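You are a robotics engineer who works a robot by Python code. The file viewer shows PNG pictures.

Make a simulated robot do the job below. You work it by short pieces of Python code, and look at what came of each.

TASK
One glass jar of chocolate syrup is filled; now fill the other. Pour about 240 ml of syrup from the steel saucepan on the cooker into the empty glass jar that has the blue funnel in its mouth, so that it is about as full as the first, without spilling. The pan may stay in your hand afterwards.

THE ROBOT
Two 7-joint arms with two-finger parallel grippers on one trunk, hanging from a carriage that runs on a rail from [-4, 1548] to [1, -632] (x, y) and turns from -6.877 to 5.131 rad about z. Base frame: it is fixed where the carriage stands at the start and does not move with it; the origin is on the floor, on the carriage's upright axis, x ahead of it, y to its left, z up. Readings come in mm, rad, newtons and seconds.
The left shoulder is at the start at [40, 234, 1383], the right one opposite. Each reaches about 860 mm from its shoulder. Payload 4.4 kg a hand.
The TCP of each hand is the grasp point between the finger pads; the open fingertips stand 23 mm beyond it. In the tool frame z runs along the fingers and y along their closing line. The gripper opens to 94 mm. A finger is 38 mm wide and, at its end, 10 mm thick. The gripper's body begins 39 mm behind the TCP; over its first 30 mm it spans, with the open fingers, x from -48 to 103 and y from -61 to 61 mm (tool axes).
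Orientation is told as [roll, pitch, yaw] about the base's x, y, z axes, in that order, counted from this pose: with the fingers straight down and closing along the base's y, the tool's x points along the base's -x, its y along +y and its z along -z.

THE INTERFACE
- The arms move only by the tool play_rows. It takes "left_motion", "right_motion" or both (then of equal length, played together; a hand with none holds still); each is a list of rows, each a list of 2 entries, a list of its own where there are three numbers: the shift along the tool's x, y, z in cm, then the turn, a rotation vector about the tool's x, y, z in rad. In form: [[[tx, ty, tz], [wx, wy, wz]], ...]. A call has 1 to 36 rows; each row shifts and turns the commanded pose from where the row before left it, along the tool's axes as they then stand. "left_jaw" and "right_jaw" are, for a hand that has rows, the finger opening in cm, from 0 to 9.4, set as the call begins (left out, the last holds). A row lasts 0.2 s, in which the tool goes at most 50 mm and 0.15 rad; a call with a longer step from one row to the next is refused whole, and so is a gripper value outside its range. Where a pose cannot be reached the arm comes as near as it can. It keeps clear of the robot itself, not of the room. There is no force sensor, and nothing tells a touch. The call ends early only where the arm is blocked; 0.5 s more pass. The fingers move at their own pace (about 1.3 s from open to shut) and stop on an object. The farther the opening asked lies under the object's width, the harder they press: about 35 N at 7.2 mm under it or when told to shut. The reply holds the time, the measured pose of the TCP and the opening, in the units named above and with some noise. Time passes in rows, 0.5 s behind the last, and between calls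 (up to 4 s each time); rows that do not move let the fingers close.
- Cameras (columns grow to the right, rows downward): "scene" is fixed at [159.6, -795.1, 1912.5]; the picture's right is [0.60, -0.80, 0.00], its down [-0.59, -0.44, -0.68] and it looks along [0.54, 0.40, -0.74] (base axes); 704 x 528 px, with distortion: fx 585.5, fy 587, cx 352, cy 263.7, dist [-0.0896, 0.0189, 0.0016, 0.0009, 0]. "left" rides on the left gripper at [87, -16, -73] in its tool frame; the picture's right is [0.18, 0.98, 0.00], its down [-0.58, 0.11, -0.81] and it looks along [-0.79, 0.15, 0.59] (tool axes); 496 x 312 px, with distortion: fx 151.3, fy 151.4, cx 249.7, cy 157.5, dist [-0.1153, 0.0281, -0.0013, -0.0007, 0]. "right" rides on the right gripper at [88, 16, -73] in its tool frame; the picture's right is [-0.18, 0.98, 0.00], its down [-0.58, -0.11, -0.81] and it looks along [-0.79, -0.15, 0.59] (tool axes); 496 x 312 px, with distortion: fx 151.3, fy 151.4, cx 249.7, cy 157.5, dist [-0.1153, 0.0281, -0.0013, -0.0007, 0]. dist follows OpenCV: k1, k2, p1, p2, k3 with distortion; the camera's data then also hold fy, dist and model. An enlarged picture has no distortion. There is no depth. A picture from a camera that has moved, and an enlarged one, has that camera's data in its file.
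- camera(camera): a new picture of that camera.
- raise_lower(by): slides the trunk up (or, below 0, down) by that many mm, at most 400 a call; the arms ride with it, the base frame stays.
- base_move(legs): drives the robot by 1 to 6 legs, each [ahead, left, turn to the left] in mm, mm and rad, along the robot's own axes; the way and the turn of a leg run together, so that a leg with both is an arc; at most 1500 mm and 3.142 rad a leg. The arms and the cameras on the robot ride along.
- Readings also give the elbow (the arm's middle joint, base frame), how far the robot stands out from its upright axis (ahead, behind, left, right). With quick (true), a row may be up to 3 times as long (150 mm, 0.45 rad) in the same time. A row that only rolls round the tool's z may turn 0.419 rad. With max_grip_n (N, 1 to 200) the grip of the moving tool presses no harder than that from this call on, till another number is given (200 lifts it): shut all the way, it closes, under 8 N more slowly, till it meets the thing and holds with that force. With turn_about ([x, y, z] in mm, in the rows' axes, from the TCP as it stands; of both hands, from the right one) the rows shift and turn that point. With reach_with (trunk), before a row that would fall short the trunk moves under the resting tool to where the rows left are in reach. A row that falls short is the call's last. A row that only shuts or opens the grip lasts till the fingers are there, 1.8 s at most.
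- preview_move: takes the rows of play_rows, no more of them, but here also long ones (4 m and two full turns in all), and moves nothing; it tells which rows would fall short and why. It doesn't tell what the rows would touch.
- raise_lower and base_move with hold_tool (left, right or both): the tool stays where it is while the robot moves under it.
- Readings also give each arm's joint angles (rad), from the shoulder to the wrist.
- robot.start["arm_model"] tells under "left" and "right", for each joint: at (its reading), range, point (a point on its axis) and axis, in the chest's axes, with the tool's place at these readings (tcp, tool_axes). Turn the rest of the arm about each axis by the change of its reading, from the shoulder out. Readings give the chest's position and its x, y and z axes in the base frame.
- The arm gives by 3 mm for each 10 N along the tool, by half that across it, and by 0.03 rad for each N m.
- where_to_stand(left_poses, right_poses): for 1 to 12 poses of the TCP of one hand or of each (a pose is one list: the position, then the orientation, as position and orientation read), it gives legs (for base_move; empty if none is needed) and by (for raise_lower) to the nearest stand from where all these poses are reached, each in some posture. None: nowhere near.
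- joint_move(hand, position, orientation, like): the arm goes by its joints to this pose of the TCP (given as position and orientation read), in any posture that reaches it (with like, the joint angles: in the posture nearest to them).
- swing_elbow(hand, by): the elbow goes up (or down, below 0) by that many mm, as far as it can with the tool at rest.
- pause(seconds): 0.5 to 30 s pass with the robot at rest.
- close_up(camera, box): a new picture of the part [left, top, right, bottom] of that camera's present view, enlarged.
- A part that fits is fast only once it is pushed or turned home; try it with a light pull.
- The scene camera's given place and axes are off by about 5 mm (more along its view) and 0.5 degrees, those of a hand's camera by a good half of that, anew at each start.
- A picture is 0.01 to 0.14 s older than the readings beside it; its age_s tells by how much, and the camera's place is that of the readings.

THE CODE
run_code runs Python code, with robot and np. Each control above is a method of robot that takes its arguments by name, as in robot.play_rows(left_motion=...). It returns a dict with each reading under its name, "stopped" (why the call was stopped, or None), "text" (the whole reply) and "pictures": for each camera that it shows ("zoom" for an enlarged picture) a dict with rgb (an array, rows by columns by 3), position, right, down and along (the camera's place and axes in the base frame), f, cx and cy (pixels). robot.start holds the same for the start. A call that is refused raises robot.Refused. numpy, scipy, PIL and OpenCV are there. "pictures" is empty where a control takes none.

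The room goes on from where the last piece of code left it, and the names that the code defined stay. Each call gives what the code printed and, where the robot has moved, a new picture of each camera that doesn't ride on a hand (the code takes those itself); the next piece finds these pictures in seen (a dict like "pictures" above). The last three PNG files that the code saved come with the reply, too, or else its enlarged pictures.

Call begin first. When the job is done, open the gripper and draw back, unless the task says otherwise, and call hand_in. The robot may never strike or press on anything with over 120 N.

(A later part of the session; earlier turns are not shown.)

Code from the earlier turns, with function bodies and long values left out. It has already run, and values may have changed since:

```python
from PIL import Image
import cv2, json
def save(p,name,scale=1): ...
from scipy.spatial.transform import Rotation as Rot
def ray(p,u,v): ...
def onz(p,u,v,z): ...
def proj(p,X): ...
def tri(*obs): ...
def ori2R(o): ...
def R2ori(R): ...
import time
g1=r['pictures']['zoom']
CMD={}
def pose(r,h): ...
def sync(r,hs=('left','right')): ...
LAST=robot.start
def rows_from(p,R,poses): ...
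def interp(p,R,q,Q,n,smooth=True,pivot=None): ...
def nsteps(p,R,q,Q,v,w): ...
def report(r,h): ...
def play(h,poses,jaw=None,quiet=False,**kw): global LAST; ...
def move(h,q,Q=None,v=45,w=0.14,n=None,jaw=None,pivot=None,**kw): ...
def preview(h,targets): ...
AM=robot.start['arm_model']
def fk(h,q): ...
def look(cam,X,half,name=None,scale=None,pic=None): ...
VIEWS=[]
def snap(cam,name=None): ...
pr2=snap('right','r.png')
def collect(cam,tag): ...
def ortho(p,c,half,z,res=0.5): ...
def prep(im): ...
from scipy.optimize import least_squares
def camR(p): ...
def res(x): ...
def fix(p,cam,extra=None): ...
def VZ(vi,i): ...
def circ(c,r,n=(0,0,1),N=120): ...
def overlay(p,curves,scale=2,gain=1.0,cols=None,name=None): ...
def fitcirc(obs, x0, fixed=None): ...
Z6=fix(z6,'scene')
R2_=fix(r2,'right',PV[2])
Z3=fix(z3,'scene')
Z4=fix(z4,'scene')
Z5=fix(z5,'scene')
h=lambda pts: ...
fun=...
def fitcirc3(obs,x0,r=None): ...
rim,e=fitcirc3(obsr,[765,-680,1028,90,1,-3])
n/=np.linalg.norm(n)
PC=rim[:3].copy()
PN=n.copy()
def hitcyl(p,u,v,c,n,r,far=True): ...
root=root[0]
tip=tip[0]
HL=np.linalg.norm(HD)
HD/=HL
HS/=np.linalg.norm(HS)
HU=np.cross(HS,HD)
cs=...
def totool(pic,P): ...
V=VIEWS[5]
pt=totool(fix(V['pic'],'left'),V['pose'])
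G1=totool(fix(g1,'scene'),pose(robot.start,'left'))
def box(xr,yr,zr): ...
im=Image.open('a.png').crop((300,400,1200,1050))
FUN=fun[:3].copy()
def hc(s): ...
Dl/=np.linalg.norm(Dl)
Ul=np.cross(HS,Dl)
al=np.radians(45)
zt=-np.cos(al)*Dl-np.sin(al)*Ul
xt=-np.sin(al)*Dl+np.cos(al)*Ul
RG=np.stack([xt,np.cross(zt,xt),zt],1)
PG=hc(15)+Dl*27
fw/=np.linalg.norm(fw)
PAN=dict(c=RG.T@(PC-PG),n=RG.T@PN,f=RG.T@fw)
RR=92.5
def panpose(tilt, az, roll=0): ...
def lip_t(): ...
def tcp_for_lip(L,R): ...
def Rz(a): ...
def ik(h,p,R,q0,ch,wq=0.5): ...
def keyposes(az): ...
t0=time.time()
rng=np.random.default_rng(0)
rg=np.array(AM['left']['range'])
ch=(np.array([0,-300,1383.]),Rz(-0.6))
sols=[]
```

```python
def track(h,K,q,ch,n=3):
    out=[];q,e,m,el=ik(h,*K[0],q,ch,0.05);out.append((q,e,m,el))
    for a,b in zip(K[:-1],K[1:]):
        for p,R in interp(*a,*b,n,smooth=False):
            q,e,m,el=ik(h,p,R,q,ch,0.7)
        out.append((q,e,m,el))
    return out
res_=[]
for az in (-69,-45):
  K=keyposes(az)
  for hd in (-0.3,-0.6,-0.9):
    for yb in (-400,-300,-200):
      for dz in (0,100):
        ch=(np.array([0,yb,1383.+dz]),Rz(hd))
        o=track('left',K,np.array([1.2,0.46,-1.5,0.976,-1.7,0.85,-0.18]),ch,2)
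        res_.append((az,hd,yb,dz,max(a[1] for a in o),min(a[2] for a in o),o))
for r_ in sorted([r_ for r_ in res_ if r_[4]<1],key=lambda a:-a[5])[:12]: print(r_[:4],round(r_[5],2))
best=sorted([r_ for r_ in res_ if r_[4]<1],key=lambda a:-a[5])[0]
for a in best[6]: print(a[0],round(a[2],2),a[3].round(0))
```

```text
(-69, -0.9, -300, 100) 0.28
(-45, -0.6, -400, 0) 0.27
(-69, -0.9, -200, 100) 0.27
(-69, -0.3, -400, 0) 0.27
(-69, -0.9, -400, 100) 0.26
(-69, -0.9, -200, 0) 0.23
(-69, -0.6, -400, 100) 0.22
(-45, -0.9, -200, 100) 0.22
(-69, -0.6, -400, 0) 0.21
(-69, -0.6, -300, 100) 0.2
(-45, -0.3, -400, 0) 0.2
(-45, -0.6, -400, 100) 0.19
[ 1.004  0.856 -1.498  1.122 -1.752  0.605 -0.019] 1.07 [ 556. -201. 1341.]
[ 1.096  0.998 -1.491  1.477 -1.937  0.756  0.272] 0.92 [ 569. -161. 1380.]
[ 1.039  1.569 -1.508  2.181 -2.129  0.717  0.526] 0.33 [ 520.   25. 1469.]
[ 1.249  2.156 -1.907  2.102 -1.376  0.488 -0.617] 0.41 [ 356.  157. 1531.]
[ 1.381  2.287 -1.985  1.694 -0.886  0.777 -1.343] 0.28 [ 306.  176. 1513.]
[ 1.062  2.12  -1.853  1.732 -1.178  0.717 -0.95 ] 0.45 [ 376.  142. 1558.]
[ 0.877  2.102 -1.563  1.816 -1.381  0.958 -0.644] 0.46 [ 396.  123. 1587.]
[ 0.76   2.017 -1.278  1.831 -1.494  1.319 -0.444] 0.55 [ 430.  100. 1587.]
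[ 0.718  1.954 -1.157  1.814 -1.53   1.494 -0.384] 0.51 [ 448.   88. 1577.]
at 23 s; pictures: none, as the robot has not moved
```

```python
j1rim,e=fitcirc([(Z4,[(229,178),(325,104),(412,165),(270,118),(385,120)]),(VZ(5,11),h([(350,572),(606,590),(490,613)]))],[880,20,1025,30]);print('jar1 rim',j1rim,e)
A=VZ(5,11);B=VZ(3,11)
def sil(p,u,v,c):
    o,d=ray(p,u,v);n=np.cross(d,[0,0,1]);n/=np.linalg.norm(n);return (np.r_[c[:2],0]-o)@n
print('jar1 radius',[round(sil(A,u/2,v/2,j1rim),1) for u,v in [(373,220),(357,330),(686,200),(670,350)]],[round(sil(Z4,u,v,j1rim),1) for u,v in [(238,340),(450,340)]])
A2=VZ(5,10)
print('jar2 radius',[round(sil(A2,u/2,v/2,FUN),1) for u,v in [(425,60),(405,240),(731,60),(715,290)]],[round(sil(Z3,u,v,FUN),1) for u,v in [(232,360),(446,360)]])
for r_ in (35,37,39):
    print(r_,'level',[round(hitcyl(p,u,v,j1rim[:3],np.array([0,0,1.]),r_,False)[2],1) for p,u,v in [(A,500/2,337/2),(A,580/2,343/2),(A,420/2,344/2),(B,530/2,284/2),(Z4,330,337)]], 'inner bottom',hitcyl(A,550/2,90/2,j1rim[:3],np.array([0,0,1.]),r_,False)[2],'bottom',hitcyl(A,550/2,62/2,j1rim[:3],np.array([0,0,1.]),r_,False)[2])
o,d=ray(A2,570/2,160/2);t=((FUN-o)[:2]@d[:2])/(d[:2]@d[:2]);print('spout end',o+d*t)
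overlay(A,[circ([*j1rim[:2],z],37) for z in (912,920,980)]+[circ(j1rim[:3],j1rim[3])],2,1.8,name='a.png')
```

```text
jar1 rim [ 879.114   19.296 1030.678   32.942] 0.5316038555426121
jar1 radius [np.float64(-36.3), np.float64(-36.8), np.float64(39.0), np.float64(40.1)] [np.float64(39.9), np.float64(-38.6)]
jar2 radius [np.float64(-37.4), np.float64(-38.2), np.float64(37.1), np.float64(39.3)] [np.float64(40.0), np.float64(-38.2)]
35 level [np.float64(978.1), np.float64(977.5), np.float64(978.6), np.float64(975.9), np.float64(977.1)] inner bottom 920.496305517051 bottom 914.0664555242756
37 level [np.float64(978.7), np.float64(978.2), np.float64(979.3), np.float64(977.6), np.float64(979.0)] inner bottom 921.3662862745769 bottom 914.9616426219352
39 level [np.float64(979.4), np.float64(978.9), np.float64(980.0), np.float64(979.2), np.float64(980.8)] inner bottom 922.2359150207471 bottom 915.8566458397363
spout end [ 710.166 -181.426  952.152]
at 23 s; pictures: a.png
```

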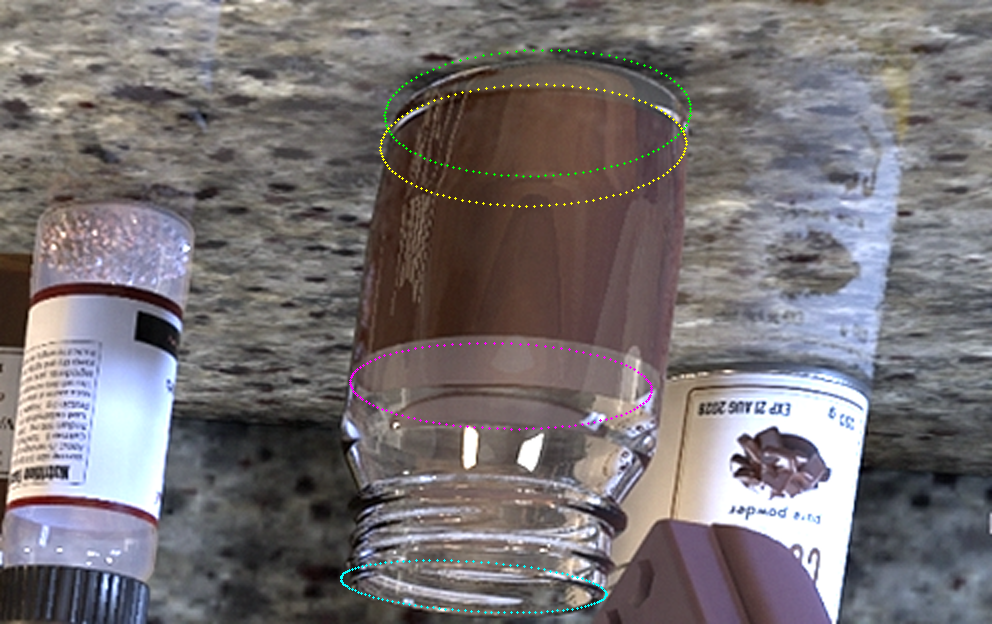

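```python
o1,d1=ray(fix(pr2,'right'),215/2,500/2);o2,d2=ray(fix(VIEWS[5]['pic'],'left'),118/2,300/2)
t=np.linalg.solve(np.stack([d1[:2],-d2[:2]],1),(o2-o1)[:2]);print('room corner',o1+d1*t[0], onz(fix(VIEWS[8]['pic'],'right'),150/2,140/2,0), onz(fix(VIEWS[8]['pic'],'right'),20/2,100/2,0))
rg=np.array(AM['right']['range'])
def bestik(h,p,R,ch,N=14):
    rg=np.array(AM[h]['range']);out=[]
    for k in range(N):
        q,e,m,el=ik(h,np.array(p,float),R,rng.uniform(rg[:,0],rg[:,1]),ch,0.01)
        if e<1: out.append((m,q,el))
    return sorted(out,key=lambda a:-a[0])
for hd,yb in [(-0.3,-400),(-0.3,-300),(0,-450),(-0.6,-250)]:
    ch=(np.array([0,yb,1383.]),Rz(hd))
    o=track('left',keyposes(-69),np.array([1.2,0.46,-1.5,0.976,-1.7,0.85,-0.18]),ch,2)
    print(hd,yb,'left',max(a[1] for a in o),[round(a[2],2) for a in o])
    for p,ori in [([560,-260,1060],[0,-0.55,0.35]),([600,-330,1070],[0,-0.55,0.9]),([540,-620,1080],[0,-0.55,0.35])]:
        s=bestik('right',p,ori2R(ori),ch)
        print('   ',p,[(round(m,2),q.round(2),el.round(0)) for m,q,el in s[:1]])
```

```text
room corner [ 1184.85  -1707.239  1646.055] [ -422.594 -1747.688     0.   ] [ -720.399 -1773.955     0.   ]
-0.3 -400 left 0.0026426742166798223 [np.float64(0.64), np.float64(0.79), np.float64(0.59), np.float64(0.67), np.float64(0.8), np.float64(0.63), np.float64(0.36), np.float64(0.27), np.float64(0.27)]
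    [560, -260, 1060] [(np.float64(0.02), array([ 1.12, -0.38, -1.57,  1.  , -2.42,  1.1 , -2.28]), array([ 308., -564., 1238.]))]
    [600, -330, 1070] [(np.float64(0.18), array([ 1.22, -0.22, -1.57,  0.96,  1.25, -0.89, -0.  ]), array([ 324., -629., 1261.]))]
    [540, -620, 1080] [(np.float64(0.59), array([ 1.52,  0.45, -1.98,  1.67,  1.03, -0.73,  0.87]), array([ 261., -870., 1354.]))]
-0.3 -300 left 12.09412233498474 [np.float64(0.15), np.float64(0.5), np.float64(0.7), np.float64(0.58), np.float64(0.88), np.float64(0.64), np.float64(0.34), np.float64(0.29), np.float64(0.29)]
    [560, -260, 1060] [(np.float64(0.29), array([ 1.15, -0.11, -1.57,  1.29,  0.74, -1.12,  0.87]), array([ 312., -567., 1233.]))]
    [600, -330, 1070] [(np.float64(0.43), array([ 1.24,  0.02, -1.56,  1.16,  1.29, -0.89, -0.06]), array([ 314., -619., 1260.]))]
    [540, -620, 1080] [(np.float64(0.9), array([ 1.13,  0.66, -1.38,  1.61,  1.04, -0.97,  0.34]), array([ 182., -817., 1254.]))]
0 -450 left 15.225332832577969 [np.float64(0.14), np.float64(0.42), np.float64(0.84), np.float64(0.82), np.float64(0.6), np.float64(0.55), np.float64(0.39), np.float64(0.31), np.float64(0.33)]
    [560, -260, 1060] [(np.float64(0.25), array([ 1.17, -0.15, -1.57,  1.16, -2.45,  1.19, -2.04]), array([ 377., -596., 1241.]))]
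    [600, -330, 1070] [(np.float64(0.47), array([ 1.34,  0.07, -1.74,  1.23,  1.2 , -0.8 ,  0.41]), array([ 405., -678., 1293.]))]
    [540, -620, 1080] [(np.float64(0.59), array([ 0.62,  0.6 , -0.78,  1.93,  0.61, -1.41,  0.52]), array([ 244., -879., 1134.]))]
-0.6 -250 left 0.008643923767718224 [np.float64(0.71), np.float64(0.86), np.float64(0.52), np.float64(0.37), np.float64(0.65), np.float64(0.68), np.float64(0.37), np.float64(0.09), np.float64(0.11)]
    [560, -260, 1060] [(np.float64(0.06), array([ 1.12, -0.35, -1.57,  1.08, -2.31,  1.03, -2.57]), array([ 242., -511., 1233.]))]
    [600, -330, 1070] [(np.float64(0.08), array([ 1.23, -0.33, -1.57,  0.76, -1.62,  0.91,  2.65]), array([ 253., -526., 1268.]))]
    [540, -620, 1080] [(np.float64(0.68), array([ 1.41,  0.27, -1.79,  1.21,  1.5 , -0.72,  0.02]), array([ 160., -730., 1317.]))]
at 23 s; pictures: none, as the robot has not moved
```

```python
move('right',[380,-400,1280],ori2R([0,-0.2,-0.3]))
t0=LAST['clock']
r=robot.base_move(legs=[[0,-400,0],[0,0,-0.3]]);LAST=r;print(r['text']);sync(r);print(r['clock']-t0)
```

```text
right t=25.7 pos [ 380.2 -400.5 1280. ] ori [-0.003 -0.204 -0.295] w 93.9 dpos [ 0.2 -0.5  0. ] drot [-0.004 -0.003  0.004] stopped None
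clock: 29.2
left_position: [475.0, -388.6, 1249.8]
left_orientation: [-0.002, -0.3, -0.299]
left_gripper_width: 94.0
left_joint angles: [1.326, 0.723, -1.218, 2.211, 1.23, -1.784, 1.384]
left_elbow: [454.8, -59.9, 1324.8]
right_position: [246.3, -895.7, 1280.3]
right_orientation: [0.001, -0.202, -0.601]
right_gripper_width: 93.9
right_joint angles: [1.127, 1.456, -0.916, 2.283, -1.649, 1.674, -2.049]
right_elbow: [-73.4, -1009.8, 1373.0]
trunk travel left (down, up): [-602.0, 168.0]
robot x, y, heading: [-1.1, -399.7, -0.299]
stands out: [482.0, 94.0, 536.0, 677.0]
chest position: [2.0, -398.4, 1384.3]
chest axes: [[0.9548, -0.2973, 0.0], [0.2973, 0.9548, 0.0001], [0.0, -0.0001, 1.0]]
3.5
at 29 s; pictures: scene
```

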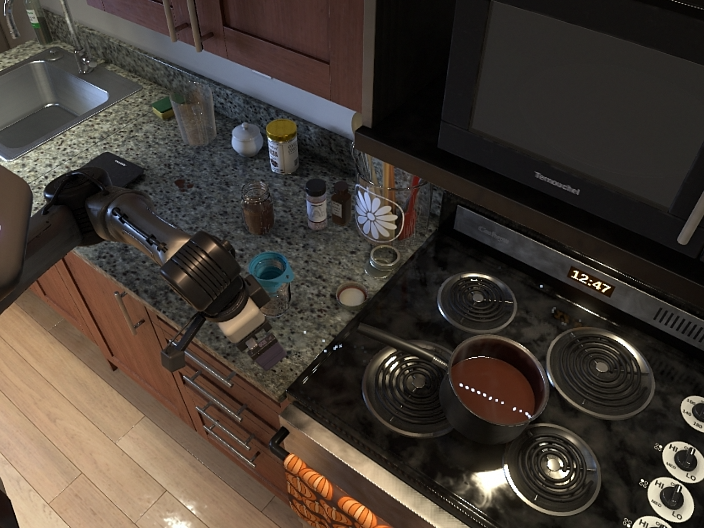

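```python
def chest(r=None):
    r=r or LAST; return np.array(r['chest position'],float),np.array(r['chest axes'],float).T
print(chest()[1], Rz(-0.3))
```

```text
[[ 0.955  0.297  0.   ]
 [-0.297  0.955 -0.   ]
 [ 0.     0.     1.   ]] [[ 0.955  0.296  0.   ]
 [-0.296  0.955 -0.   ]
 [-0.     0.     1.   ]]
at 29 s; pictures: none, as the robot has not moved
```

```python
def wfk(h,q,ch=None):
    cp,cR=ch or chest();p,R,pts=fk(h,q);return cp+cR@p,cR@R,pts@cR.T+cp
print(wfk('left',LAST['left_joint angles'])[0],LAST['left_position'])
def sweep(h,q0,q1):
    P=[]
    for s in np.linspace(0,1,11):
        p,R,pts=wfk(h,np.array(q0)*(1-s)+np.array(q1)*s)
        P+=[p+R@np.array(c) for c in [(0,0,23),(103,0,-73),(-48,60,-50),(-48,-60,-50)]]+[pts[5],pts[3]]
    P=np.array(P);print(h,'sweep',P.min(0).round(0),P.max(0).round(0))
PL1=np.array([520,-400,1230.])
qL,e,m,el=ik('left',PL1,RG,np.array([1.1,1.0,-1.5,1.8,-1.8,0.9,0.2]),chest(),0.05);print(qL,e,m,el);sweep('left',LAST['left_joint angles'],qL)
PR1=np.array([400,-800,1220.]);RR1=ori2R([0,-0.55,0.35])
qR,e,m,el=ik('right',PR1,RR1,np.array([1.13,0.9,-1.38,1.9,1.04,-0.97,0.34]),chest(),0.05);print(qR,e,m,el);sweep('right',LAST['right_joint angles'],qR)
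```

```text
[ 477.065 -387.803 1249.648] [475.0, -388.6, 1249.8]
[ 1.326  0.865 -1.3    2.084 -1.806  1.252  0.293] 0.000150314773650148 0.42884749711304204 [ 436.905  -10.18  1327.981]
left sweep [ 362. -531. 1210.] [ 575.  -10. 1492.]
[ 1.238  1.137 -1.248  2.111  1.293 -1.132  0.326] 0.00033023987008450035 0.4018261771667331 [  42.524 -999.349 1333.354]
right sweep [  -73. -1009.  1200.] [ 475. -705. 1500.]
at 29 s; pictures: none, as the robot has not moved
```

```python
def jmove(h,p,R,like):
    global LAST
    r=robot.joint_move(hand=h,position=list(map(float,p)),orientation=list(map(float,R2ori(R))),like=list(map(float,like)));LAST=r
    CMD[h]=(np.array(p,float),R);report(r,h);print(r[h+'_joint angles'],r['chest position']);return r
jmove('left',PL1,RG,qL);jmove('right',PR1,RR1,qR)
report(LAST,'left')
```

```text
left t=33.8 pos [ 519.2 -399.  1230.1] ori [0.    0.487 1.93 ] w 94.0 dpos [-0.8  1.   0.1] drot [-0.001 -0.    -0.   ] stopped None
[1.306, 0.864, -1.271, 2.08, -1.808, 1.269, 0.281] [0.3, -399.7, 1384.2]
right t=38.4 pos [ 400.2 -799.6 1219.3] ori [-0.001 -0.549  0.348] w 93.9 dpos [ 0.2  0.4 -0.7] drot [-0.001  0.001 -0.003] stopped None
[1.197, 1.124, -1.201, 2.108, 1.279, -1.155, 0.325] [0.8, -399.7, 1384.8]
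left t=38.4 pos [ 519.4 -399.5 1229.9] ori [0.001 0.487 1.932] w 94.0 dpos [-0.6  0.5 -0.1] drot [-0.001  0.001  0.001] stopped None
at 38 s; pictures: scene
```

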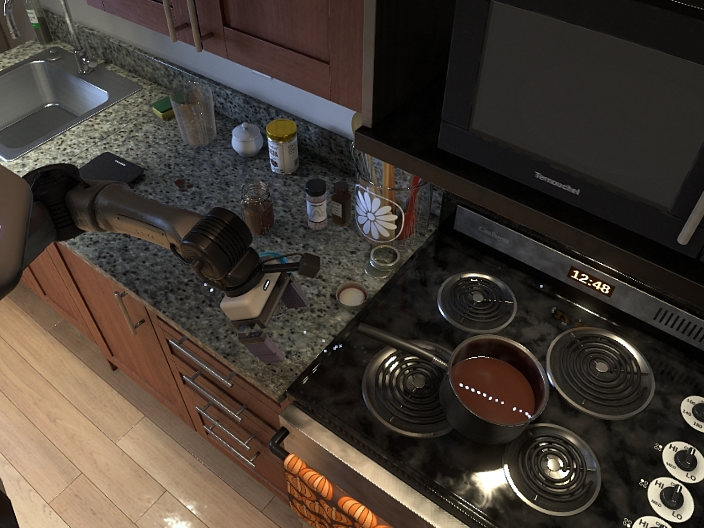

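```python
PRE=PG+Ul*70
K=keyposes(-69)
preview('left',[(PRE+[0,0,40],RG),(PRE,RG)]+K)
PR2=np.array([530,-620,1075.]);RR2=ori2R([0,-0.55,0.35])
preview('right',[(PR2,RR2)])
```

```text
every row is in reach
every row is in reach
at 38 s; pictures: scene
```

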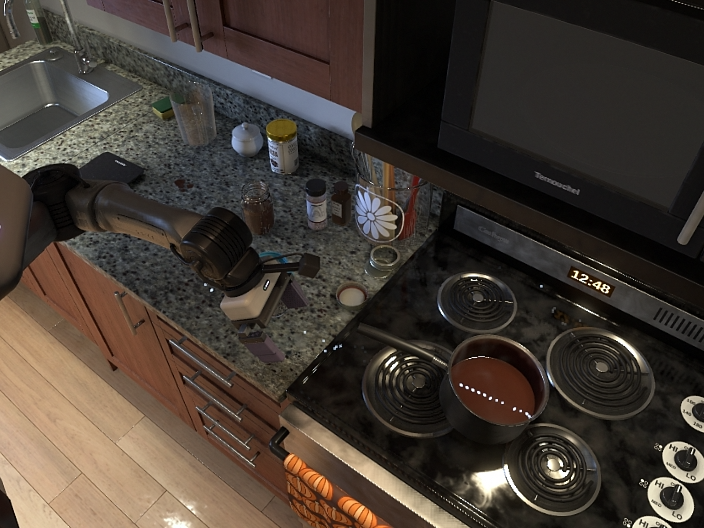

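```python
for p,R in K[2:8]:
    r=move('left',p,R);print(np.array(r['left_joint angles']),r['left_elbow'],r['chest position'])
def pancurves(p,R,tag=None):
    c=p+R@PAN['c'];n=R@PAN['n']
    return [circ(c,RR,n),circ(c-n*88,86,n),np.array([p+R@lip_t()])]
overlay(fix(snap('scene'),'scene'),pancurves(*pose(LAST,'left')),2,name='a.png')
```

```text
left t=39.3 pos [ 579.3 -348.3 1199.2] ori [0.003 0.52  1.938] w 94.0 dpos [-0.7  1.7 -0.8] drot [ 0.002  0.006 -0.   ] stopped None
[ 1.222  0.96  -1.244  1.923 -1.752  1.152  0.021] [411.5, 19.2, 1316.1] [0.8, -399.7, 1384.8]
left t=41.6 pos [ 581.7 -100.1 1200.1] ori [0.001 0.521 1.938] w 94.0 dpos [ 1.7 -0.1  0.1] drot [0.001 0.004 0.001] stopped None
[ 1.054  1.482 -1.143  1.841 -1.333  1.065 -0.641] [273.9, 145.6, 1368.8] [0.8, -399.8, 1384.8]
left t=43.3 pos [ 609.5   59.8 1201. ] ori [0.001 0.521 1.938] w 94.0 dpos [-0.5 -0.2  1. ] drot [0.001 0.004 0.001] stopped None
[ 1.     1.546 -1.11   1.414 -1.091  1.218 -1.15 ] [259.1, 157.8, 1376.9] [0.7, -399.8, 1384.8]
left t=44.5 pos [ 623.6   50.3 1182.4] ori [-0.005  0.173  1.936] w 94.0 dpos [-0.444 -0.355 -1.436] drot [ 0.003 -0.002  0.001] stopped None
[ 1.086  1.426 -1.134  1.428 -1.496  1.408 -0.93 ] [292.9, 137.6, 1361.3] [0.9, -399.2, 1389.5]
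left t=45.6 pos [ 635.3   22.1 1235.4] ori [-0.002 -0.052  1.936] w 94.0 dpos [ 0.419 -0.326  2.112] drot [-0.    -0.001  0.   ] stopped None
[ 1.23   1.312 -1.112  1.45  -1.712  1.724 -0.796] [331.0, 114.5, 1357.7] [0.9, -399.1, 1389.5]
left t=46.7 pos [ 650.   -18.2 1278.3] ori [-0.002 -0.295  1.936] w 94.0 dpos [-0.678  0.527  0.844] drot [-0.001 -0.001 -0.   ] stopped None
[ 1.424  1.155 -1.234  1.414 -1.861  1.988 -0.724] [376.3, 72.8, 1376.2] [0.4, -400.0, 1390.3]
at 47 s; pictures: scene, a.png
```

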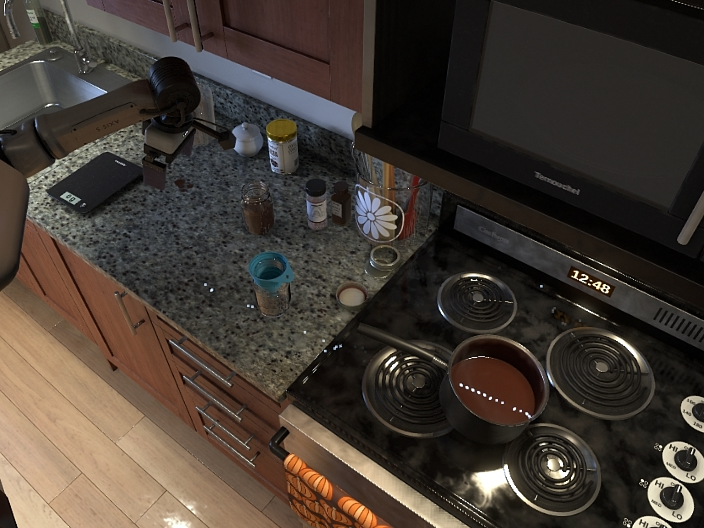

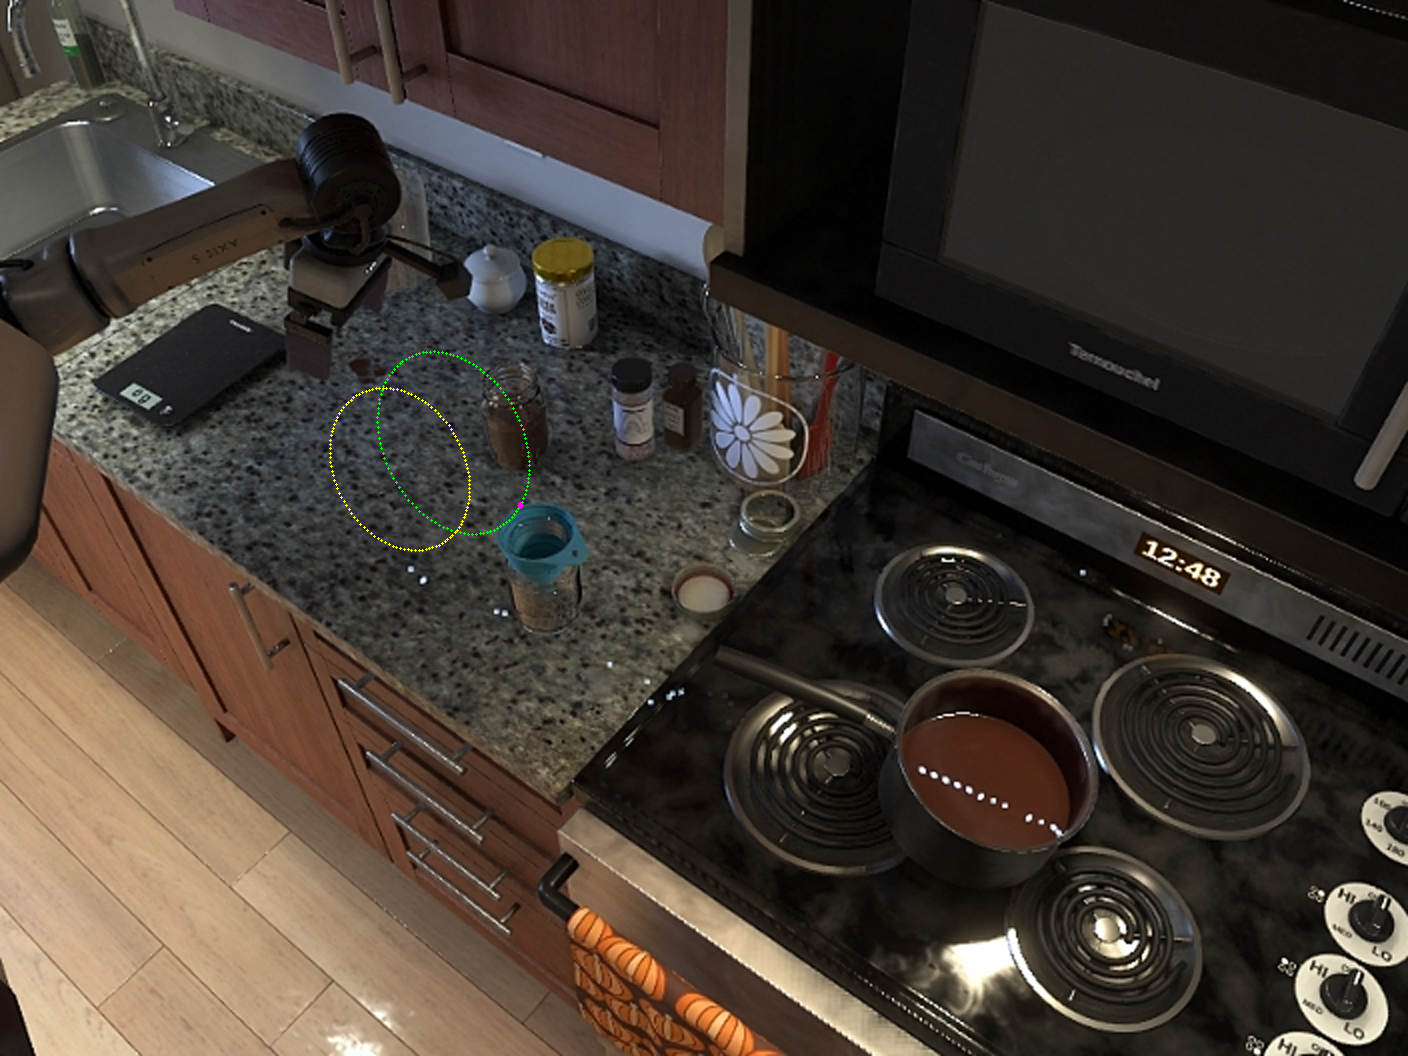

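```python
r=move('left',*K[5])
r=robot.swing_elbow(hand='left',by=150);LAST=r;report(r,'left');print(np.array(r['left_joint angles']),r['left_elbow'],r['chest position'])
for p,R in K[6:9]:
    r=move('left',p,R,v=15,w=0.04);print(np.array(r['left_joint angles']),r['left_elbow'],r['chest position'])
PR3=np.array([590,-330,1075.]);RR3=ori2R([0,-0.55,0.8])
preview('right',[(np.array([480,-550,1150.]),RR2),(PR3,RR3)])
preview('right',[(np.array([480,-550,1150.]),RR2),(np.array([540,-300,1075.]),ori2R([0,-0.55,0.5]))])
```

```text
left t=48.2 pos [ 624.9   50.5 1184.9] ori [-0.005  0.175  1.933] w 94.0 dpos [ 0.856 -0.155  1.064] drot [ 0.001 -0.003 -0.002] stopped None
left t=50.6 pos [ 624.4   50.4 1183.9] ori [-0.007  0.175  1.933] w 94.0 dpos [ 0.356 -0.255  0.064] drot [ 0.001 -0.005 -0.002] stopped None
[ 2.166  1.384 -2.421  1.424 -1.281  1.222 -0.972] [301.5, 134.1, 1417.4] [1.5, -400.5, 1386.5]
left t=53.0 pos [ 635.2   22.2 1233. ] ori [-0.005 -0.046  1.931] w 94.0 dpos [ 0.319 -0.226 -0.288] drot [-0.005 -0.005 -0.005] stopped None
[ 2.08   1.295 -2.196  1.449 -1.459  1.489 -0.799] [326.8, 111.6, 1425.4] [-0.3, -400.2, 1382.0]
left t=55.3 pos [ 650.9  -19.9 1277.2] ori [ 0.003 -0.293  1.931] w 94.0 dpos [ 0.222 -1.173 -0.256] drot [-0.005  0.002 -0.004] stopped None
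[ 2.1    1.11  -2.206  1.408 -1.508  1.689 -0.696] [370.5, 68.1, 1459.7] [-0.2, -400.2, 1382.0]
left t=56.7 pos [ 658.4  -40.4 1292.9] ori [-0.002 -0.401  1.933] w 94.0 dpos [-0.139 -1.193  0.052] drot [ 0.    -0.001 -0.003] stopped None
[ 2.093  1.018 -2.215  1.37  -1.517  1.763 -0.668] [390.0, 45.8, 1475.4] [-0.2, -400.3, 1382.0]
every row is in reach
every row is in reach
at 57 s; pictures: scene
```

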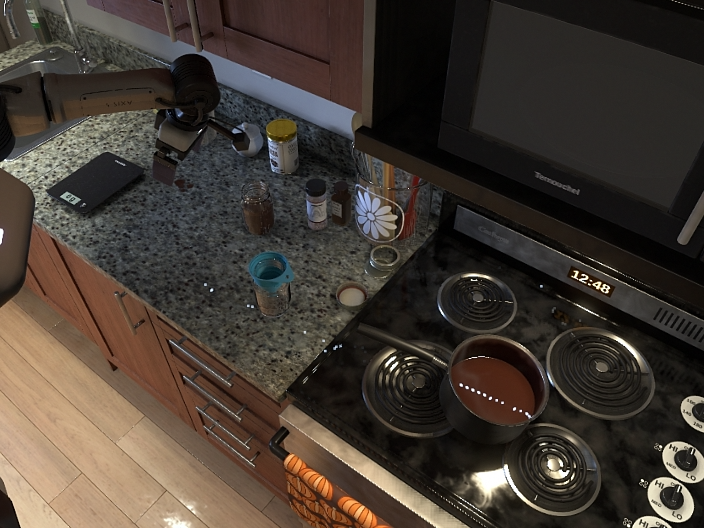

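```python
move('right',[480,-550,1150.],RR2)
PR3=np.array([540,-290,1075.]);RR3=ori2R([0,-0.55,0.5])
r=move('right',PR3,RR3);print(np.array(r['right_joint angles']),r['right_elbow'],r['chest position']);report(r,'left')
p=snap('right');overlay(fix(p,'right'),pancurves(*K[7]),2,name='a.png')
zz=look('right',FUN+[0,0,-30],190,pic=p);overlay(fix(zz,'right'),pancurves(*K[6])+[circ(FUN,41),circ([*FUN[:2],979],38)],2,name='b.png')
```

```text
right t=59.1 pos [ 479.2 -551.  1150.9] ori [-0.003 -0.547  0.351] w 93.9 dpos [-0.8 -1.   0.9] drot [-0.003  0.002 -0.001] stopped None
right t=61.6 pos [ 539.  -291.5 1074.8] ori [-0.001 -0.549  0.499] w 93.9 dpos [-1.  -1.5 -0.2] drot [-0.001  0.    -0.002] stopped None
[ 1.089 -0.236 -1.487  1.246  0.712 -1.169  0.719] [308.6, -614.7, 1219.3] [0.0, -399.8, 1383.1]
left t=61.6 pos [ 658.4  -40.3 1292.8] ori [-0.002 -0.401  1.933] w 94.0 dpos [-0.139 -1.093 -0.048] drot [ 0.    -0.001 -0.003] stopped None
at 62 s; pictures: scene, a.png, b.png
```

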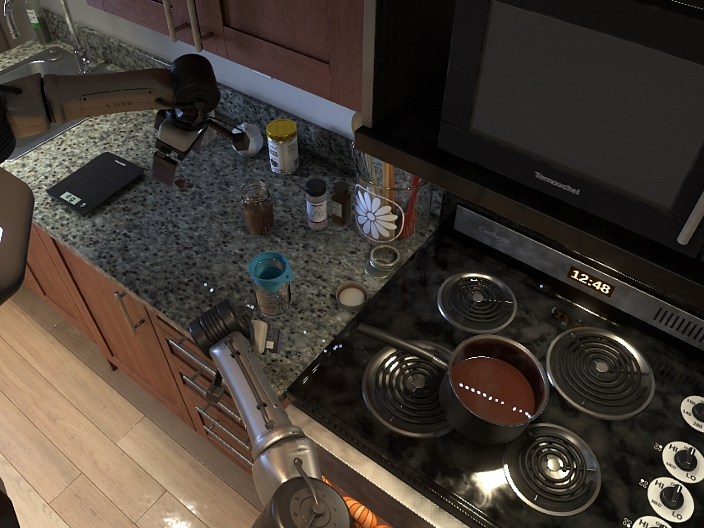

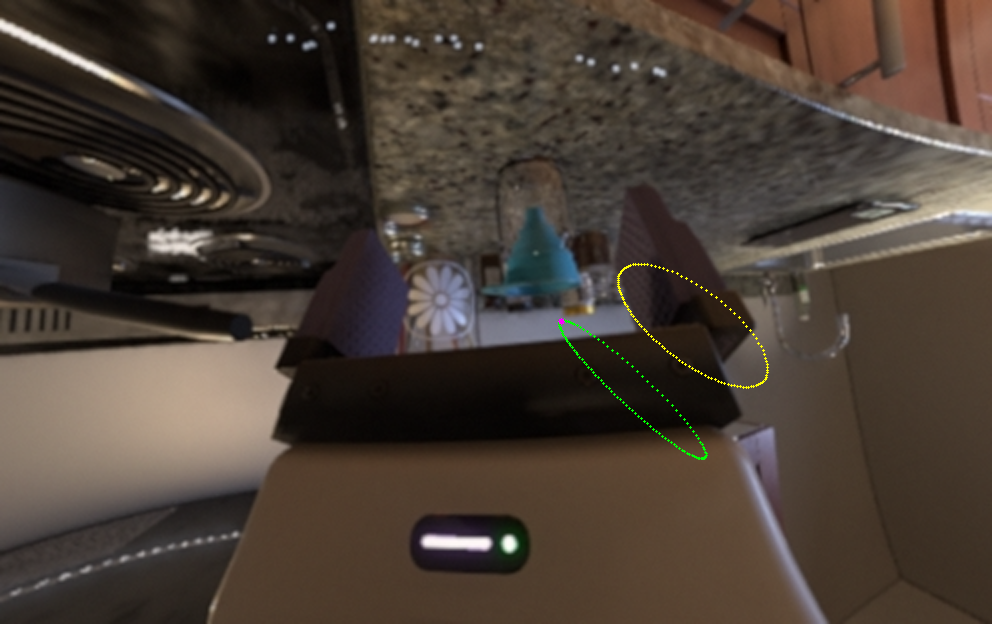

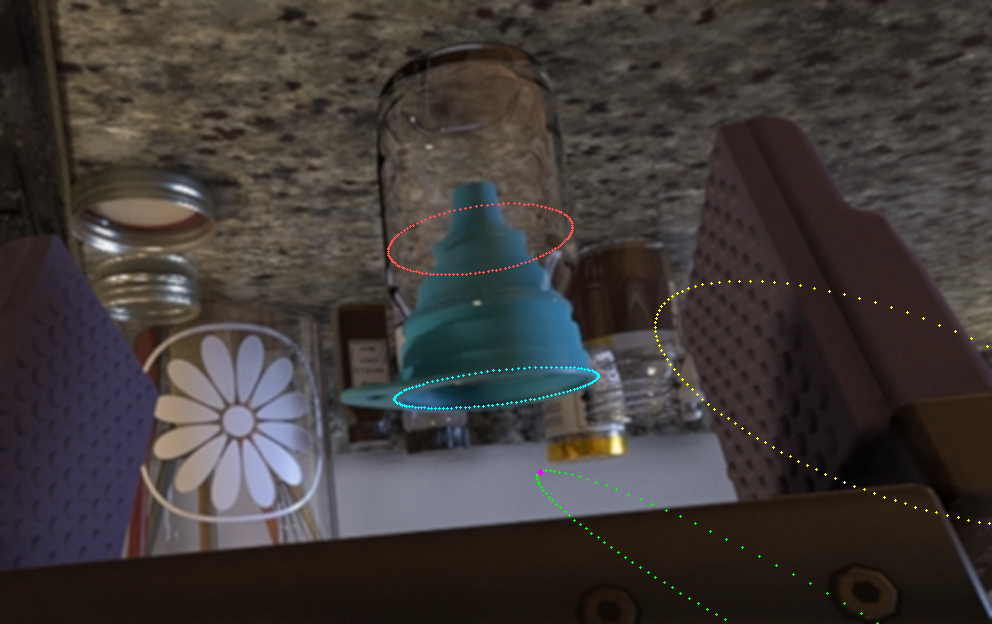

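```python
move('right',[480,-550,1120.],RR2)
move('right',[520,-615,1070.],ori2R([0,-0.7,0.35]))
for p,R in [K[5],K[3],K[2]]:
    r=move('left',p,R,quiet=True)
r=move('left',PG+Ul*110,RG,jaw=6.0)
r=move('left',PG+Ul*50,RG,v=20);print(np.array(r['left_joint angles']),r['left_elbow'],r['chest position'])
def upright(p):
    # rotate hand picture by 180 deg, keeping a valid camera
    q=dict(p);H,W=p['rgb'].shape[:2];q['rgb']=np.ascontiguousarray(p['rgb'][::-1,::-1]);q['right']=-p['right'];q['down']=-p['down'];q['cx']=W-1-p['cx'];q['cy']=H-1-p['cy'];return q
def lookf(cam,X,half,pic=None):
    z=fix(look(cam,X,half,pic=pic),cam)
    return upright(z) if cam=='right' else z
def handlecurves(T=lambda X:X):
    return [T(np.array([hc(s)+Ul*d for s in np.linspace(0,HL,40) for d in (-9,9)]))]
zr=lookf('right',PG+[0,0,40],150);overlay(zr,handlecurves(),2,1.8,name='a.png')
pl_=snap('left','b.png')
zl=lookf('left',PG,70,pic=pl_);overlay(zl,[np.array([hc(s)+HS*d for s in np.linspace(0,HL,40) for d in (-11,0,11)])],2,1.8,name='c.png')
```

```text
right t=64.0 pos [ 480.  -552.5 1120.2] ori [-0.001 -0.549  0.35 ] w 93.9 dpos [ 0.  -2.5  0.2] drot [-0.001  0.001 -0.001] stopped None
right t=65.4 pos [ 519.9 -616.8 1069.1] ori [ 0.006 -0.701  0.347] w 93.9 dpos [-0.1 -1.8 -0.9] drot [0.005 0.001 0.001] stopped None
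left t=73.6 pos [ 725.5 -559.5 1146.5] ori [-0.002  0.489  1.931] w 60.1 dpos [-0.955 -1.707 -0.501] drot [-0.002 -0.003  0.002] stopped None
left t=74.9 pos [ 720.1 -542.2 1089.2] ori [-0.004  0.489  1.929] w 60.1 dpos [-0.137 -0.95  -0.462] drot [-0.001 -0.004  0.001] stopped None
[ 1.454  0.222 -1.874  0.827 -1.232  0.792 -0.415] [476.9, -243.5, 1328.3] [-0.2, -399.5, 1383.3]
at 75 s; pictures: scene, a.png, b.png, c.png
```

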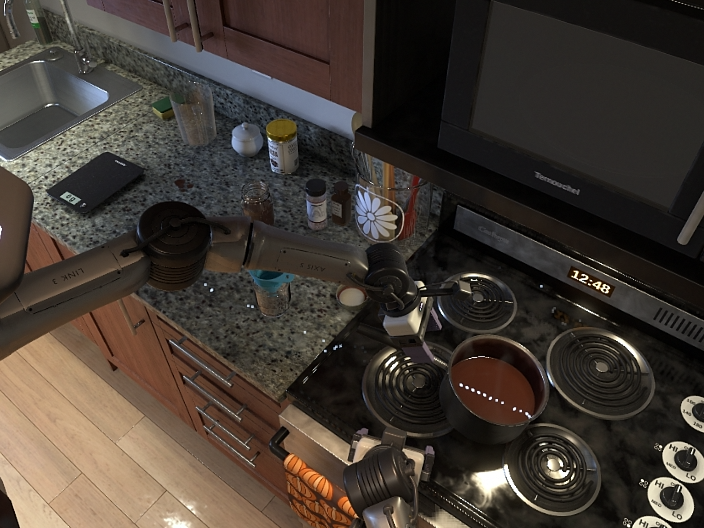

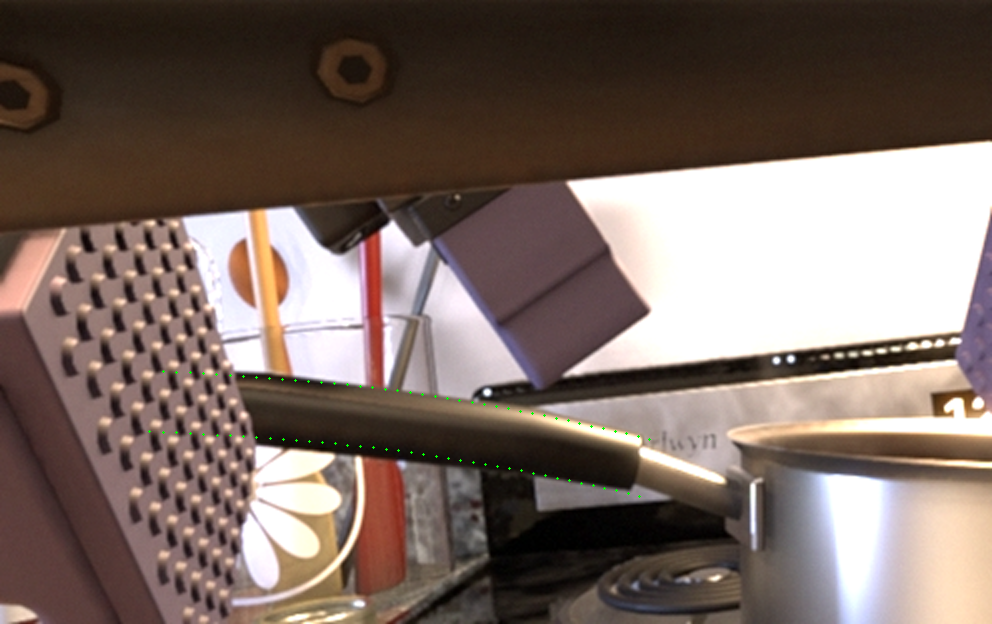

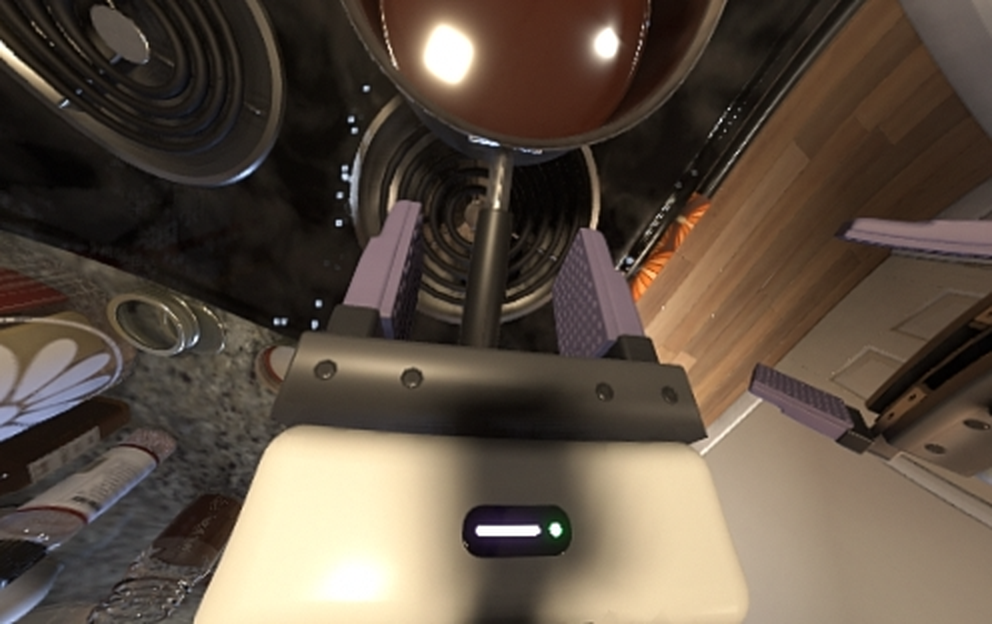

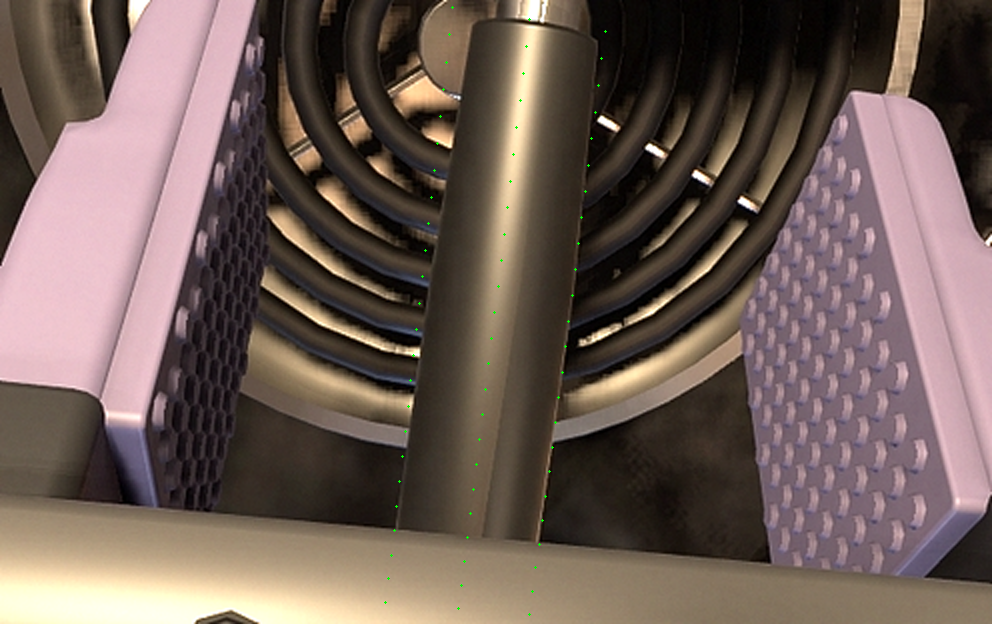

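```python
move('right',[530,-600,1070.],ori2R([0,-0.95,0.35]))
r=move('left',PG+Ul*12+[0,0.7,0],RG,v=10,jaw=4.5)
p,R=pose(r,'left')
T=lambda X:p+np.array(X,float)@R.T
pr_=snap('right')
zr=lookf('right',PG+[0,20,30],130,pic=pr_);overlay(zr,handlecurves()+[T([(-27,0,-41),(-48,0,-62),(0,0,0)]),T([(-27,50,-41),(-27,-50,-41)])],2,1.8,name='a.png')
zs=lookf('scene',PG+[0,20,30],130);overlay(zs,handlecurves(),1,1.5,name='b.png')
```

```text
right t=76.0 pos [ 529.6 -600.6 1070.9] ori [ 0.007 -0.948  0.347] w 93.9 dpos [-0.4 -0.6  0.9] drot [0.003 0.003 0.003] stopped None
left t=77.8 pos [ 715.1 -530.3 1053.8] ori [-0.004  0.489  1.929] w 45.0 dpos [-1.198 -0.227  0.452] drot [-0.001 -0.004  0.001] stopped None
at 78 s; pictures: scene, a.png, b.png
```

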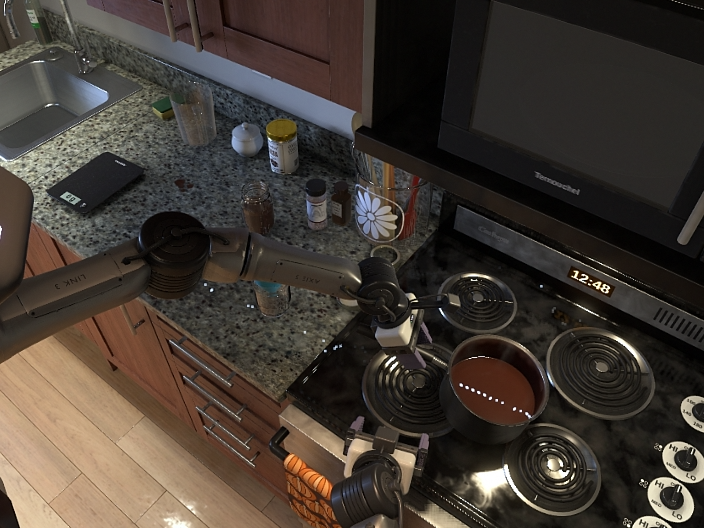

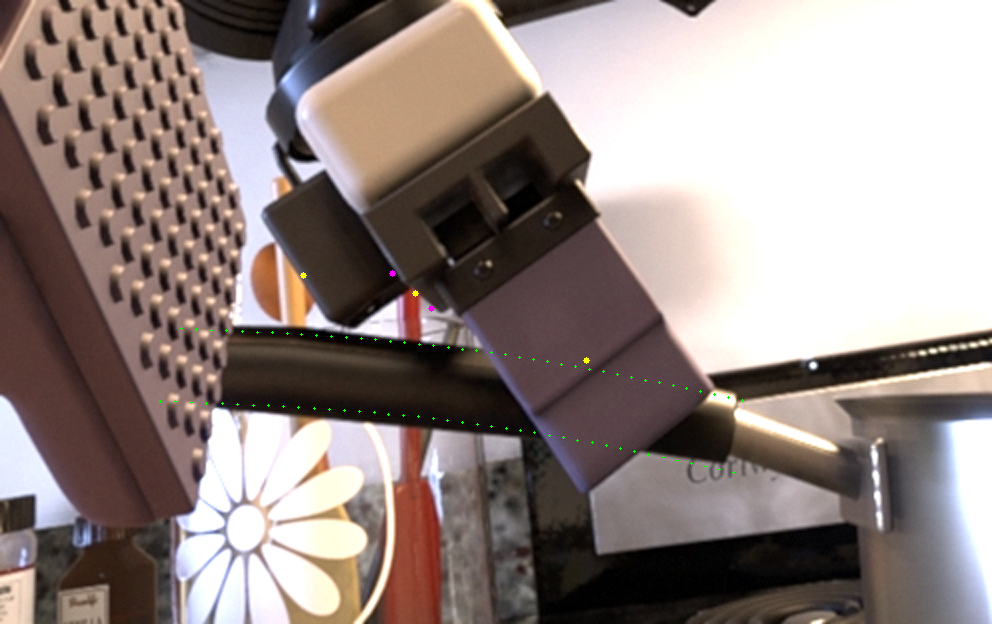

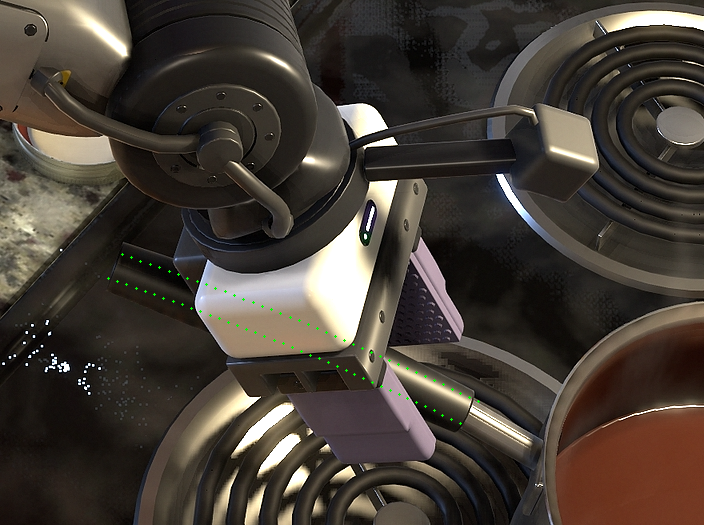

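```python
zt_=totool(zr,(p,R));print(zt_['position'])
def ony(pic,u,v,y):
    o,d=ray(pic,u,v);return o+d*(y-o[1])/d[1]
for name,(u,v) in dict(corner=(333,324),corner2=(352,326),back=(262,213),front=(408,288),tip=(585,492),rail=(412,286)).items():
    print(name,[ony(zt_,u/2,v/2,y) for y in (-20,0,20,32)])
```

```text
[-16.86  304.751   0.079]
corner [array([-50.292, -20.   , -49.487]), array([-48.233,   0.   , -46.435]), array([-46.174,  20.   , -43.382]), array([-44.939,  32.   , -41.551])]
corner2 [array([-46.4  , -20.   , -45.972]), array([-44.581,   0.   , -43.136]), array([-42.761,  20.   , -40.299]), array([-41.67 ,  32.   , -38.598])]
back [array([-50.279, -20.   , -87.542]), array([-48.221,   0.   , -82.146]), array([-46.163,  20.   , -76.749]), array([-44.928,  32.   , -73.512])]
front [array([-28.403, -20.   , -45.768]), array([-27.692,   0.   , -42.945]), array([-26.982,  20.   , -40.121]), array([-26.555,  32.   , -38.427])]
tip [array([-19.219, -20.   ,  28.424]), array([-19.073,   0.   ,  26.678]), array([-18.928,  20.   ,  24.933]), array([-18.841,  32.   ,  23.885])]
rail [array([-27.202, -20.   , -45.585]), array([-26.565,   0.   , -42.773]), array([-25.928,  20.   , -39.961]), array([-25.546,  32.   , -38.273])]
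at 78 s; pictures: none, as the robot has not moved
```

```python
Dl=hc(110)-hc(15);Dl/=np.linalg.norm(Dl);Ul=np.cross(HS,Dl)
al=np.radians(52)
zt=-np.cos(al)*Dl-np.sin(al)*Ul;xt=-np.sin(al)*Dl+np.cos(al)*Ul;RG=np.stack([xt,np.cross(zt,xt),zt],1)
PG=hc(15)+Dl*28+Ul*4
off=np.array([1.0,0.5,0])
r=move('left',PG+Ul*6+off,RG,v=5,w=0.04)
def shift(a,b):
    A=cv2.cvtColor(a['rgb'],cv2.COLOR_RGB2GRAY).astype(np.float32);B=cv2.cvtColor(b['rgb'],cv2.COLOR_RGB2GRAY).astype(np.float32)
    A=cv2.GaussianBlur(A,(0,0),1.2);B=cv2.GaussianBlur(B,(0,0),1.2)
    W=np.eye(2,3,dtype=np.float32)
    try: cc,W=cv2.findTransformECC(A,B,W,cv2.MOTION_TRANSLATION)
    except Exception as e: return None
    return W[:,2]
def zoom(cam,box): return robot.close_up(camera=cam,box=box)['pictures']['zoom']
BX=[500,370,560,420]
ref=zoom('scene',BX)
for d in (4,3,2,1,0):
    r=move('left',PG+Ul*d+off,RG,n=2,quiet=True)
    p,R=pose(r,'left');print(d,'u meas',round((p-PG)@Ul,2),'side',round((p-PG)@HS,2),'pan shift px',shift(ref,zoom('scene',BX)))
zr=lookf('right',PG+[0,20,10],130);overlay(zr,handlecurves(),2,1.8,name='a.png')
```

```text
left t=79.1 pos [ 715.6 -530.1 1052.3] ori [0.    0.373 1.93 ] w 45.0 dpos [-1.079 -1.475  0.862] drot [ 0.003  0.001 -0.   ] stopped None
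4 u meas 3.33 side 0.82 pan shift px [0.    0.002]
3 u meas 3.17 side 0.64 pan shift px [-0.     0.003]
2 u meas 2.13 side 1.68 pan shift px [-0.001  0.003]
1 u meas 1.84 side 1.9 pan shift px [-0.001  0.002]
0 u meas -0.13 side 0.74 pan shift px [0.    0.002]
at 83 s; pictures: scene, a.png
```

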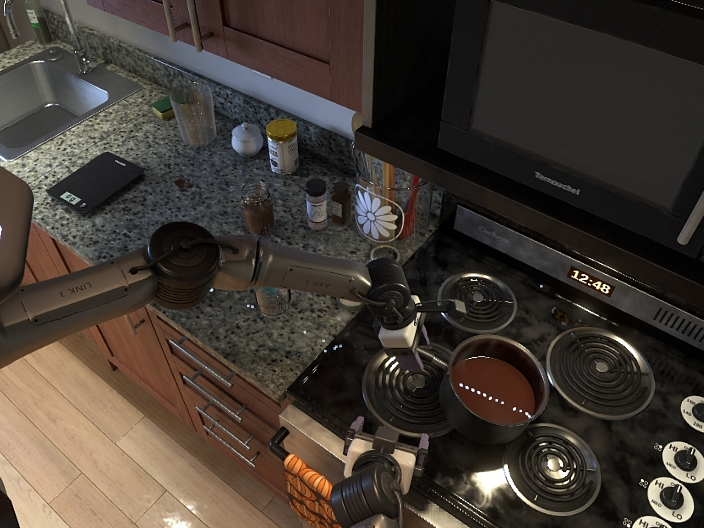

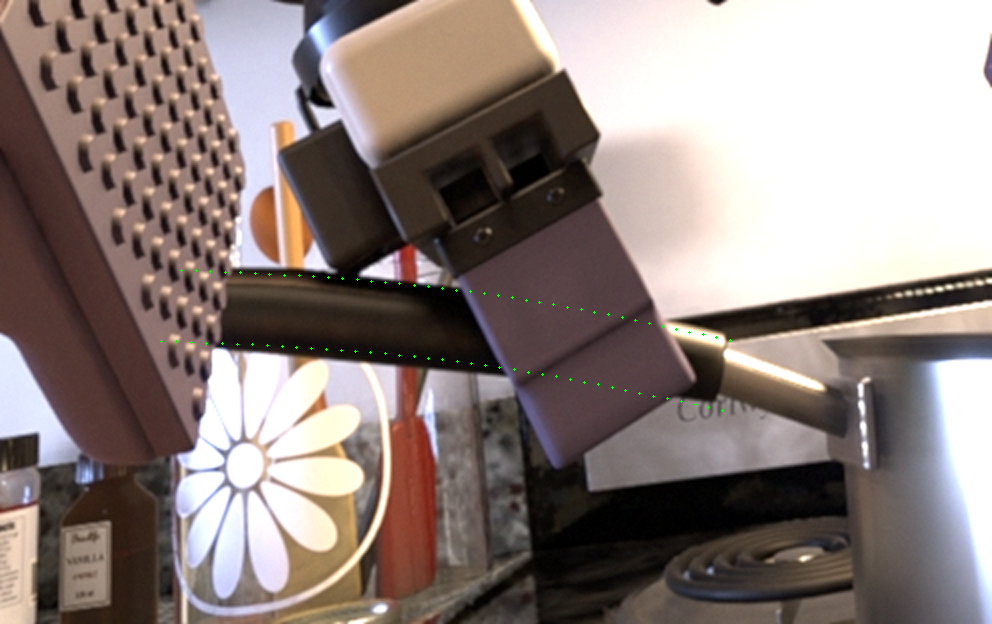

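```python
off=off-HS*1.0
for d in (-1,-2,-3,-4):
    r=move('left',PG+Ul*d+off,RG,n=2,quiet=True)
    p,R=pose(r,'left');s_=shift(ref,zoom('scene',BX));print(d,'u meas',round((p-PG)@Ul,2),'side',round((p-PG)@HS,2),'pan shift px',s_)
    if np.linalg.norm(s_)>0.15: break
report(r,'left')
zr=lookf('right',PG+[0,20,10],130);overlay(zr,handlecurves(),2,1.8,name='a.png')
```

```text
-1 u meas 0.78 side 0.26 pan shift px [0.003 0.001]
-2 u meas 0.35 side 0.43 pan shift px [ 0.438 -1.035]
left t=83.6 pos [ 715.9 -528.5 1045.7] ori [-0.003  0.371  1.93 ] w 45.0 dpos [ 0.953 -1.641  1.935] drot [ 0.006 -0.001  0.001] stopped None
at 84 s; pictures: scene, a.png
```

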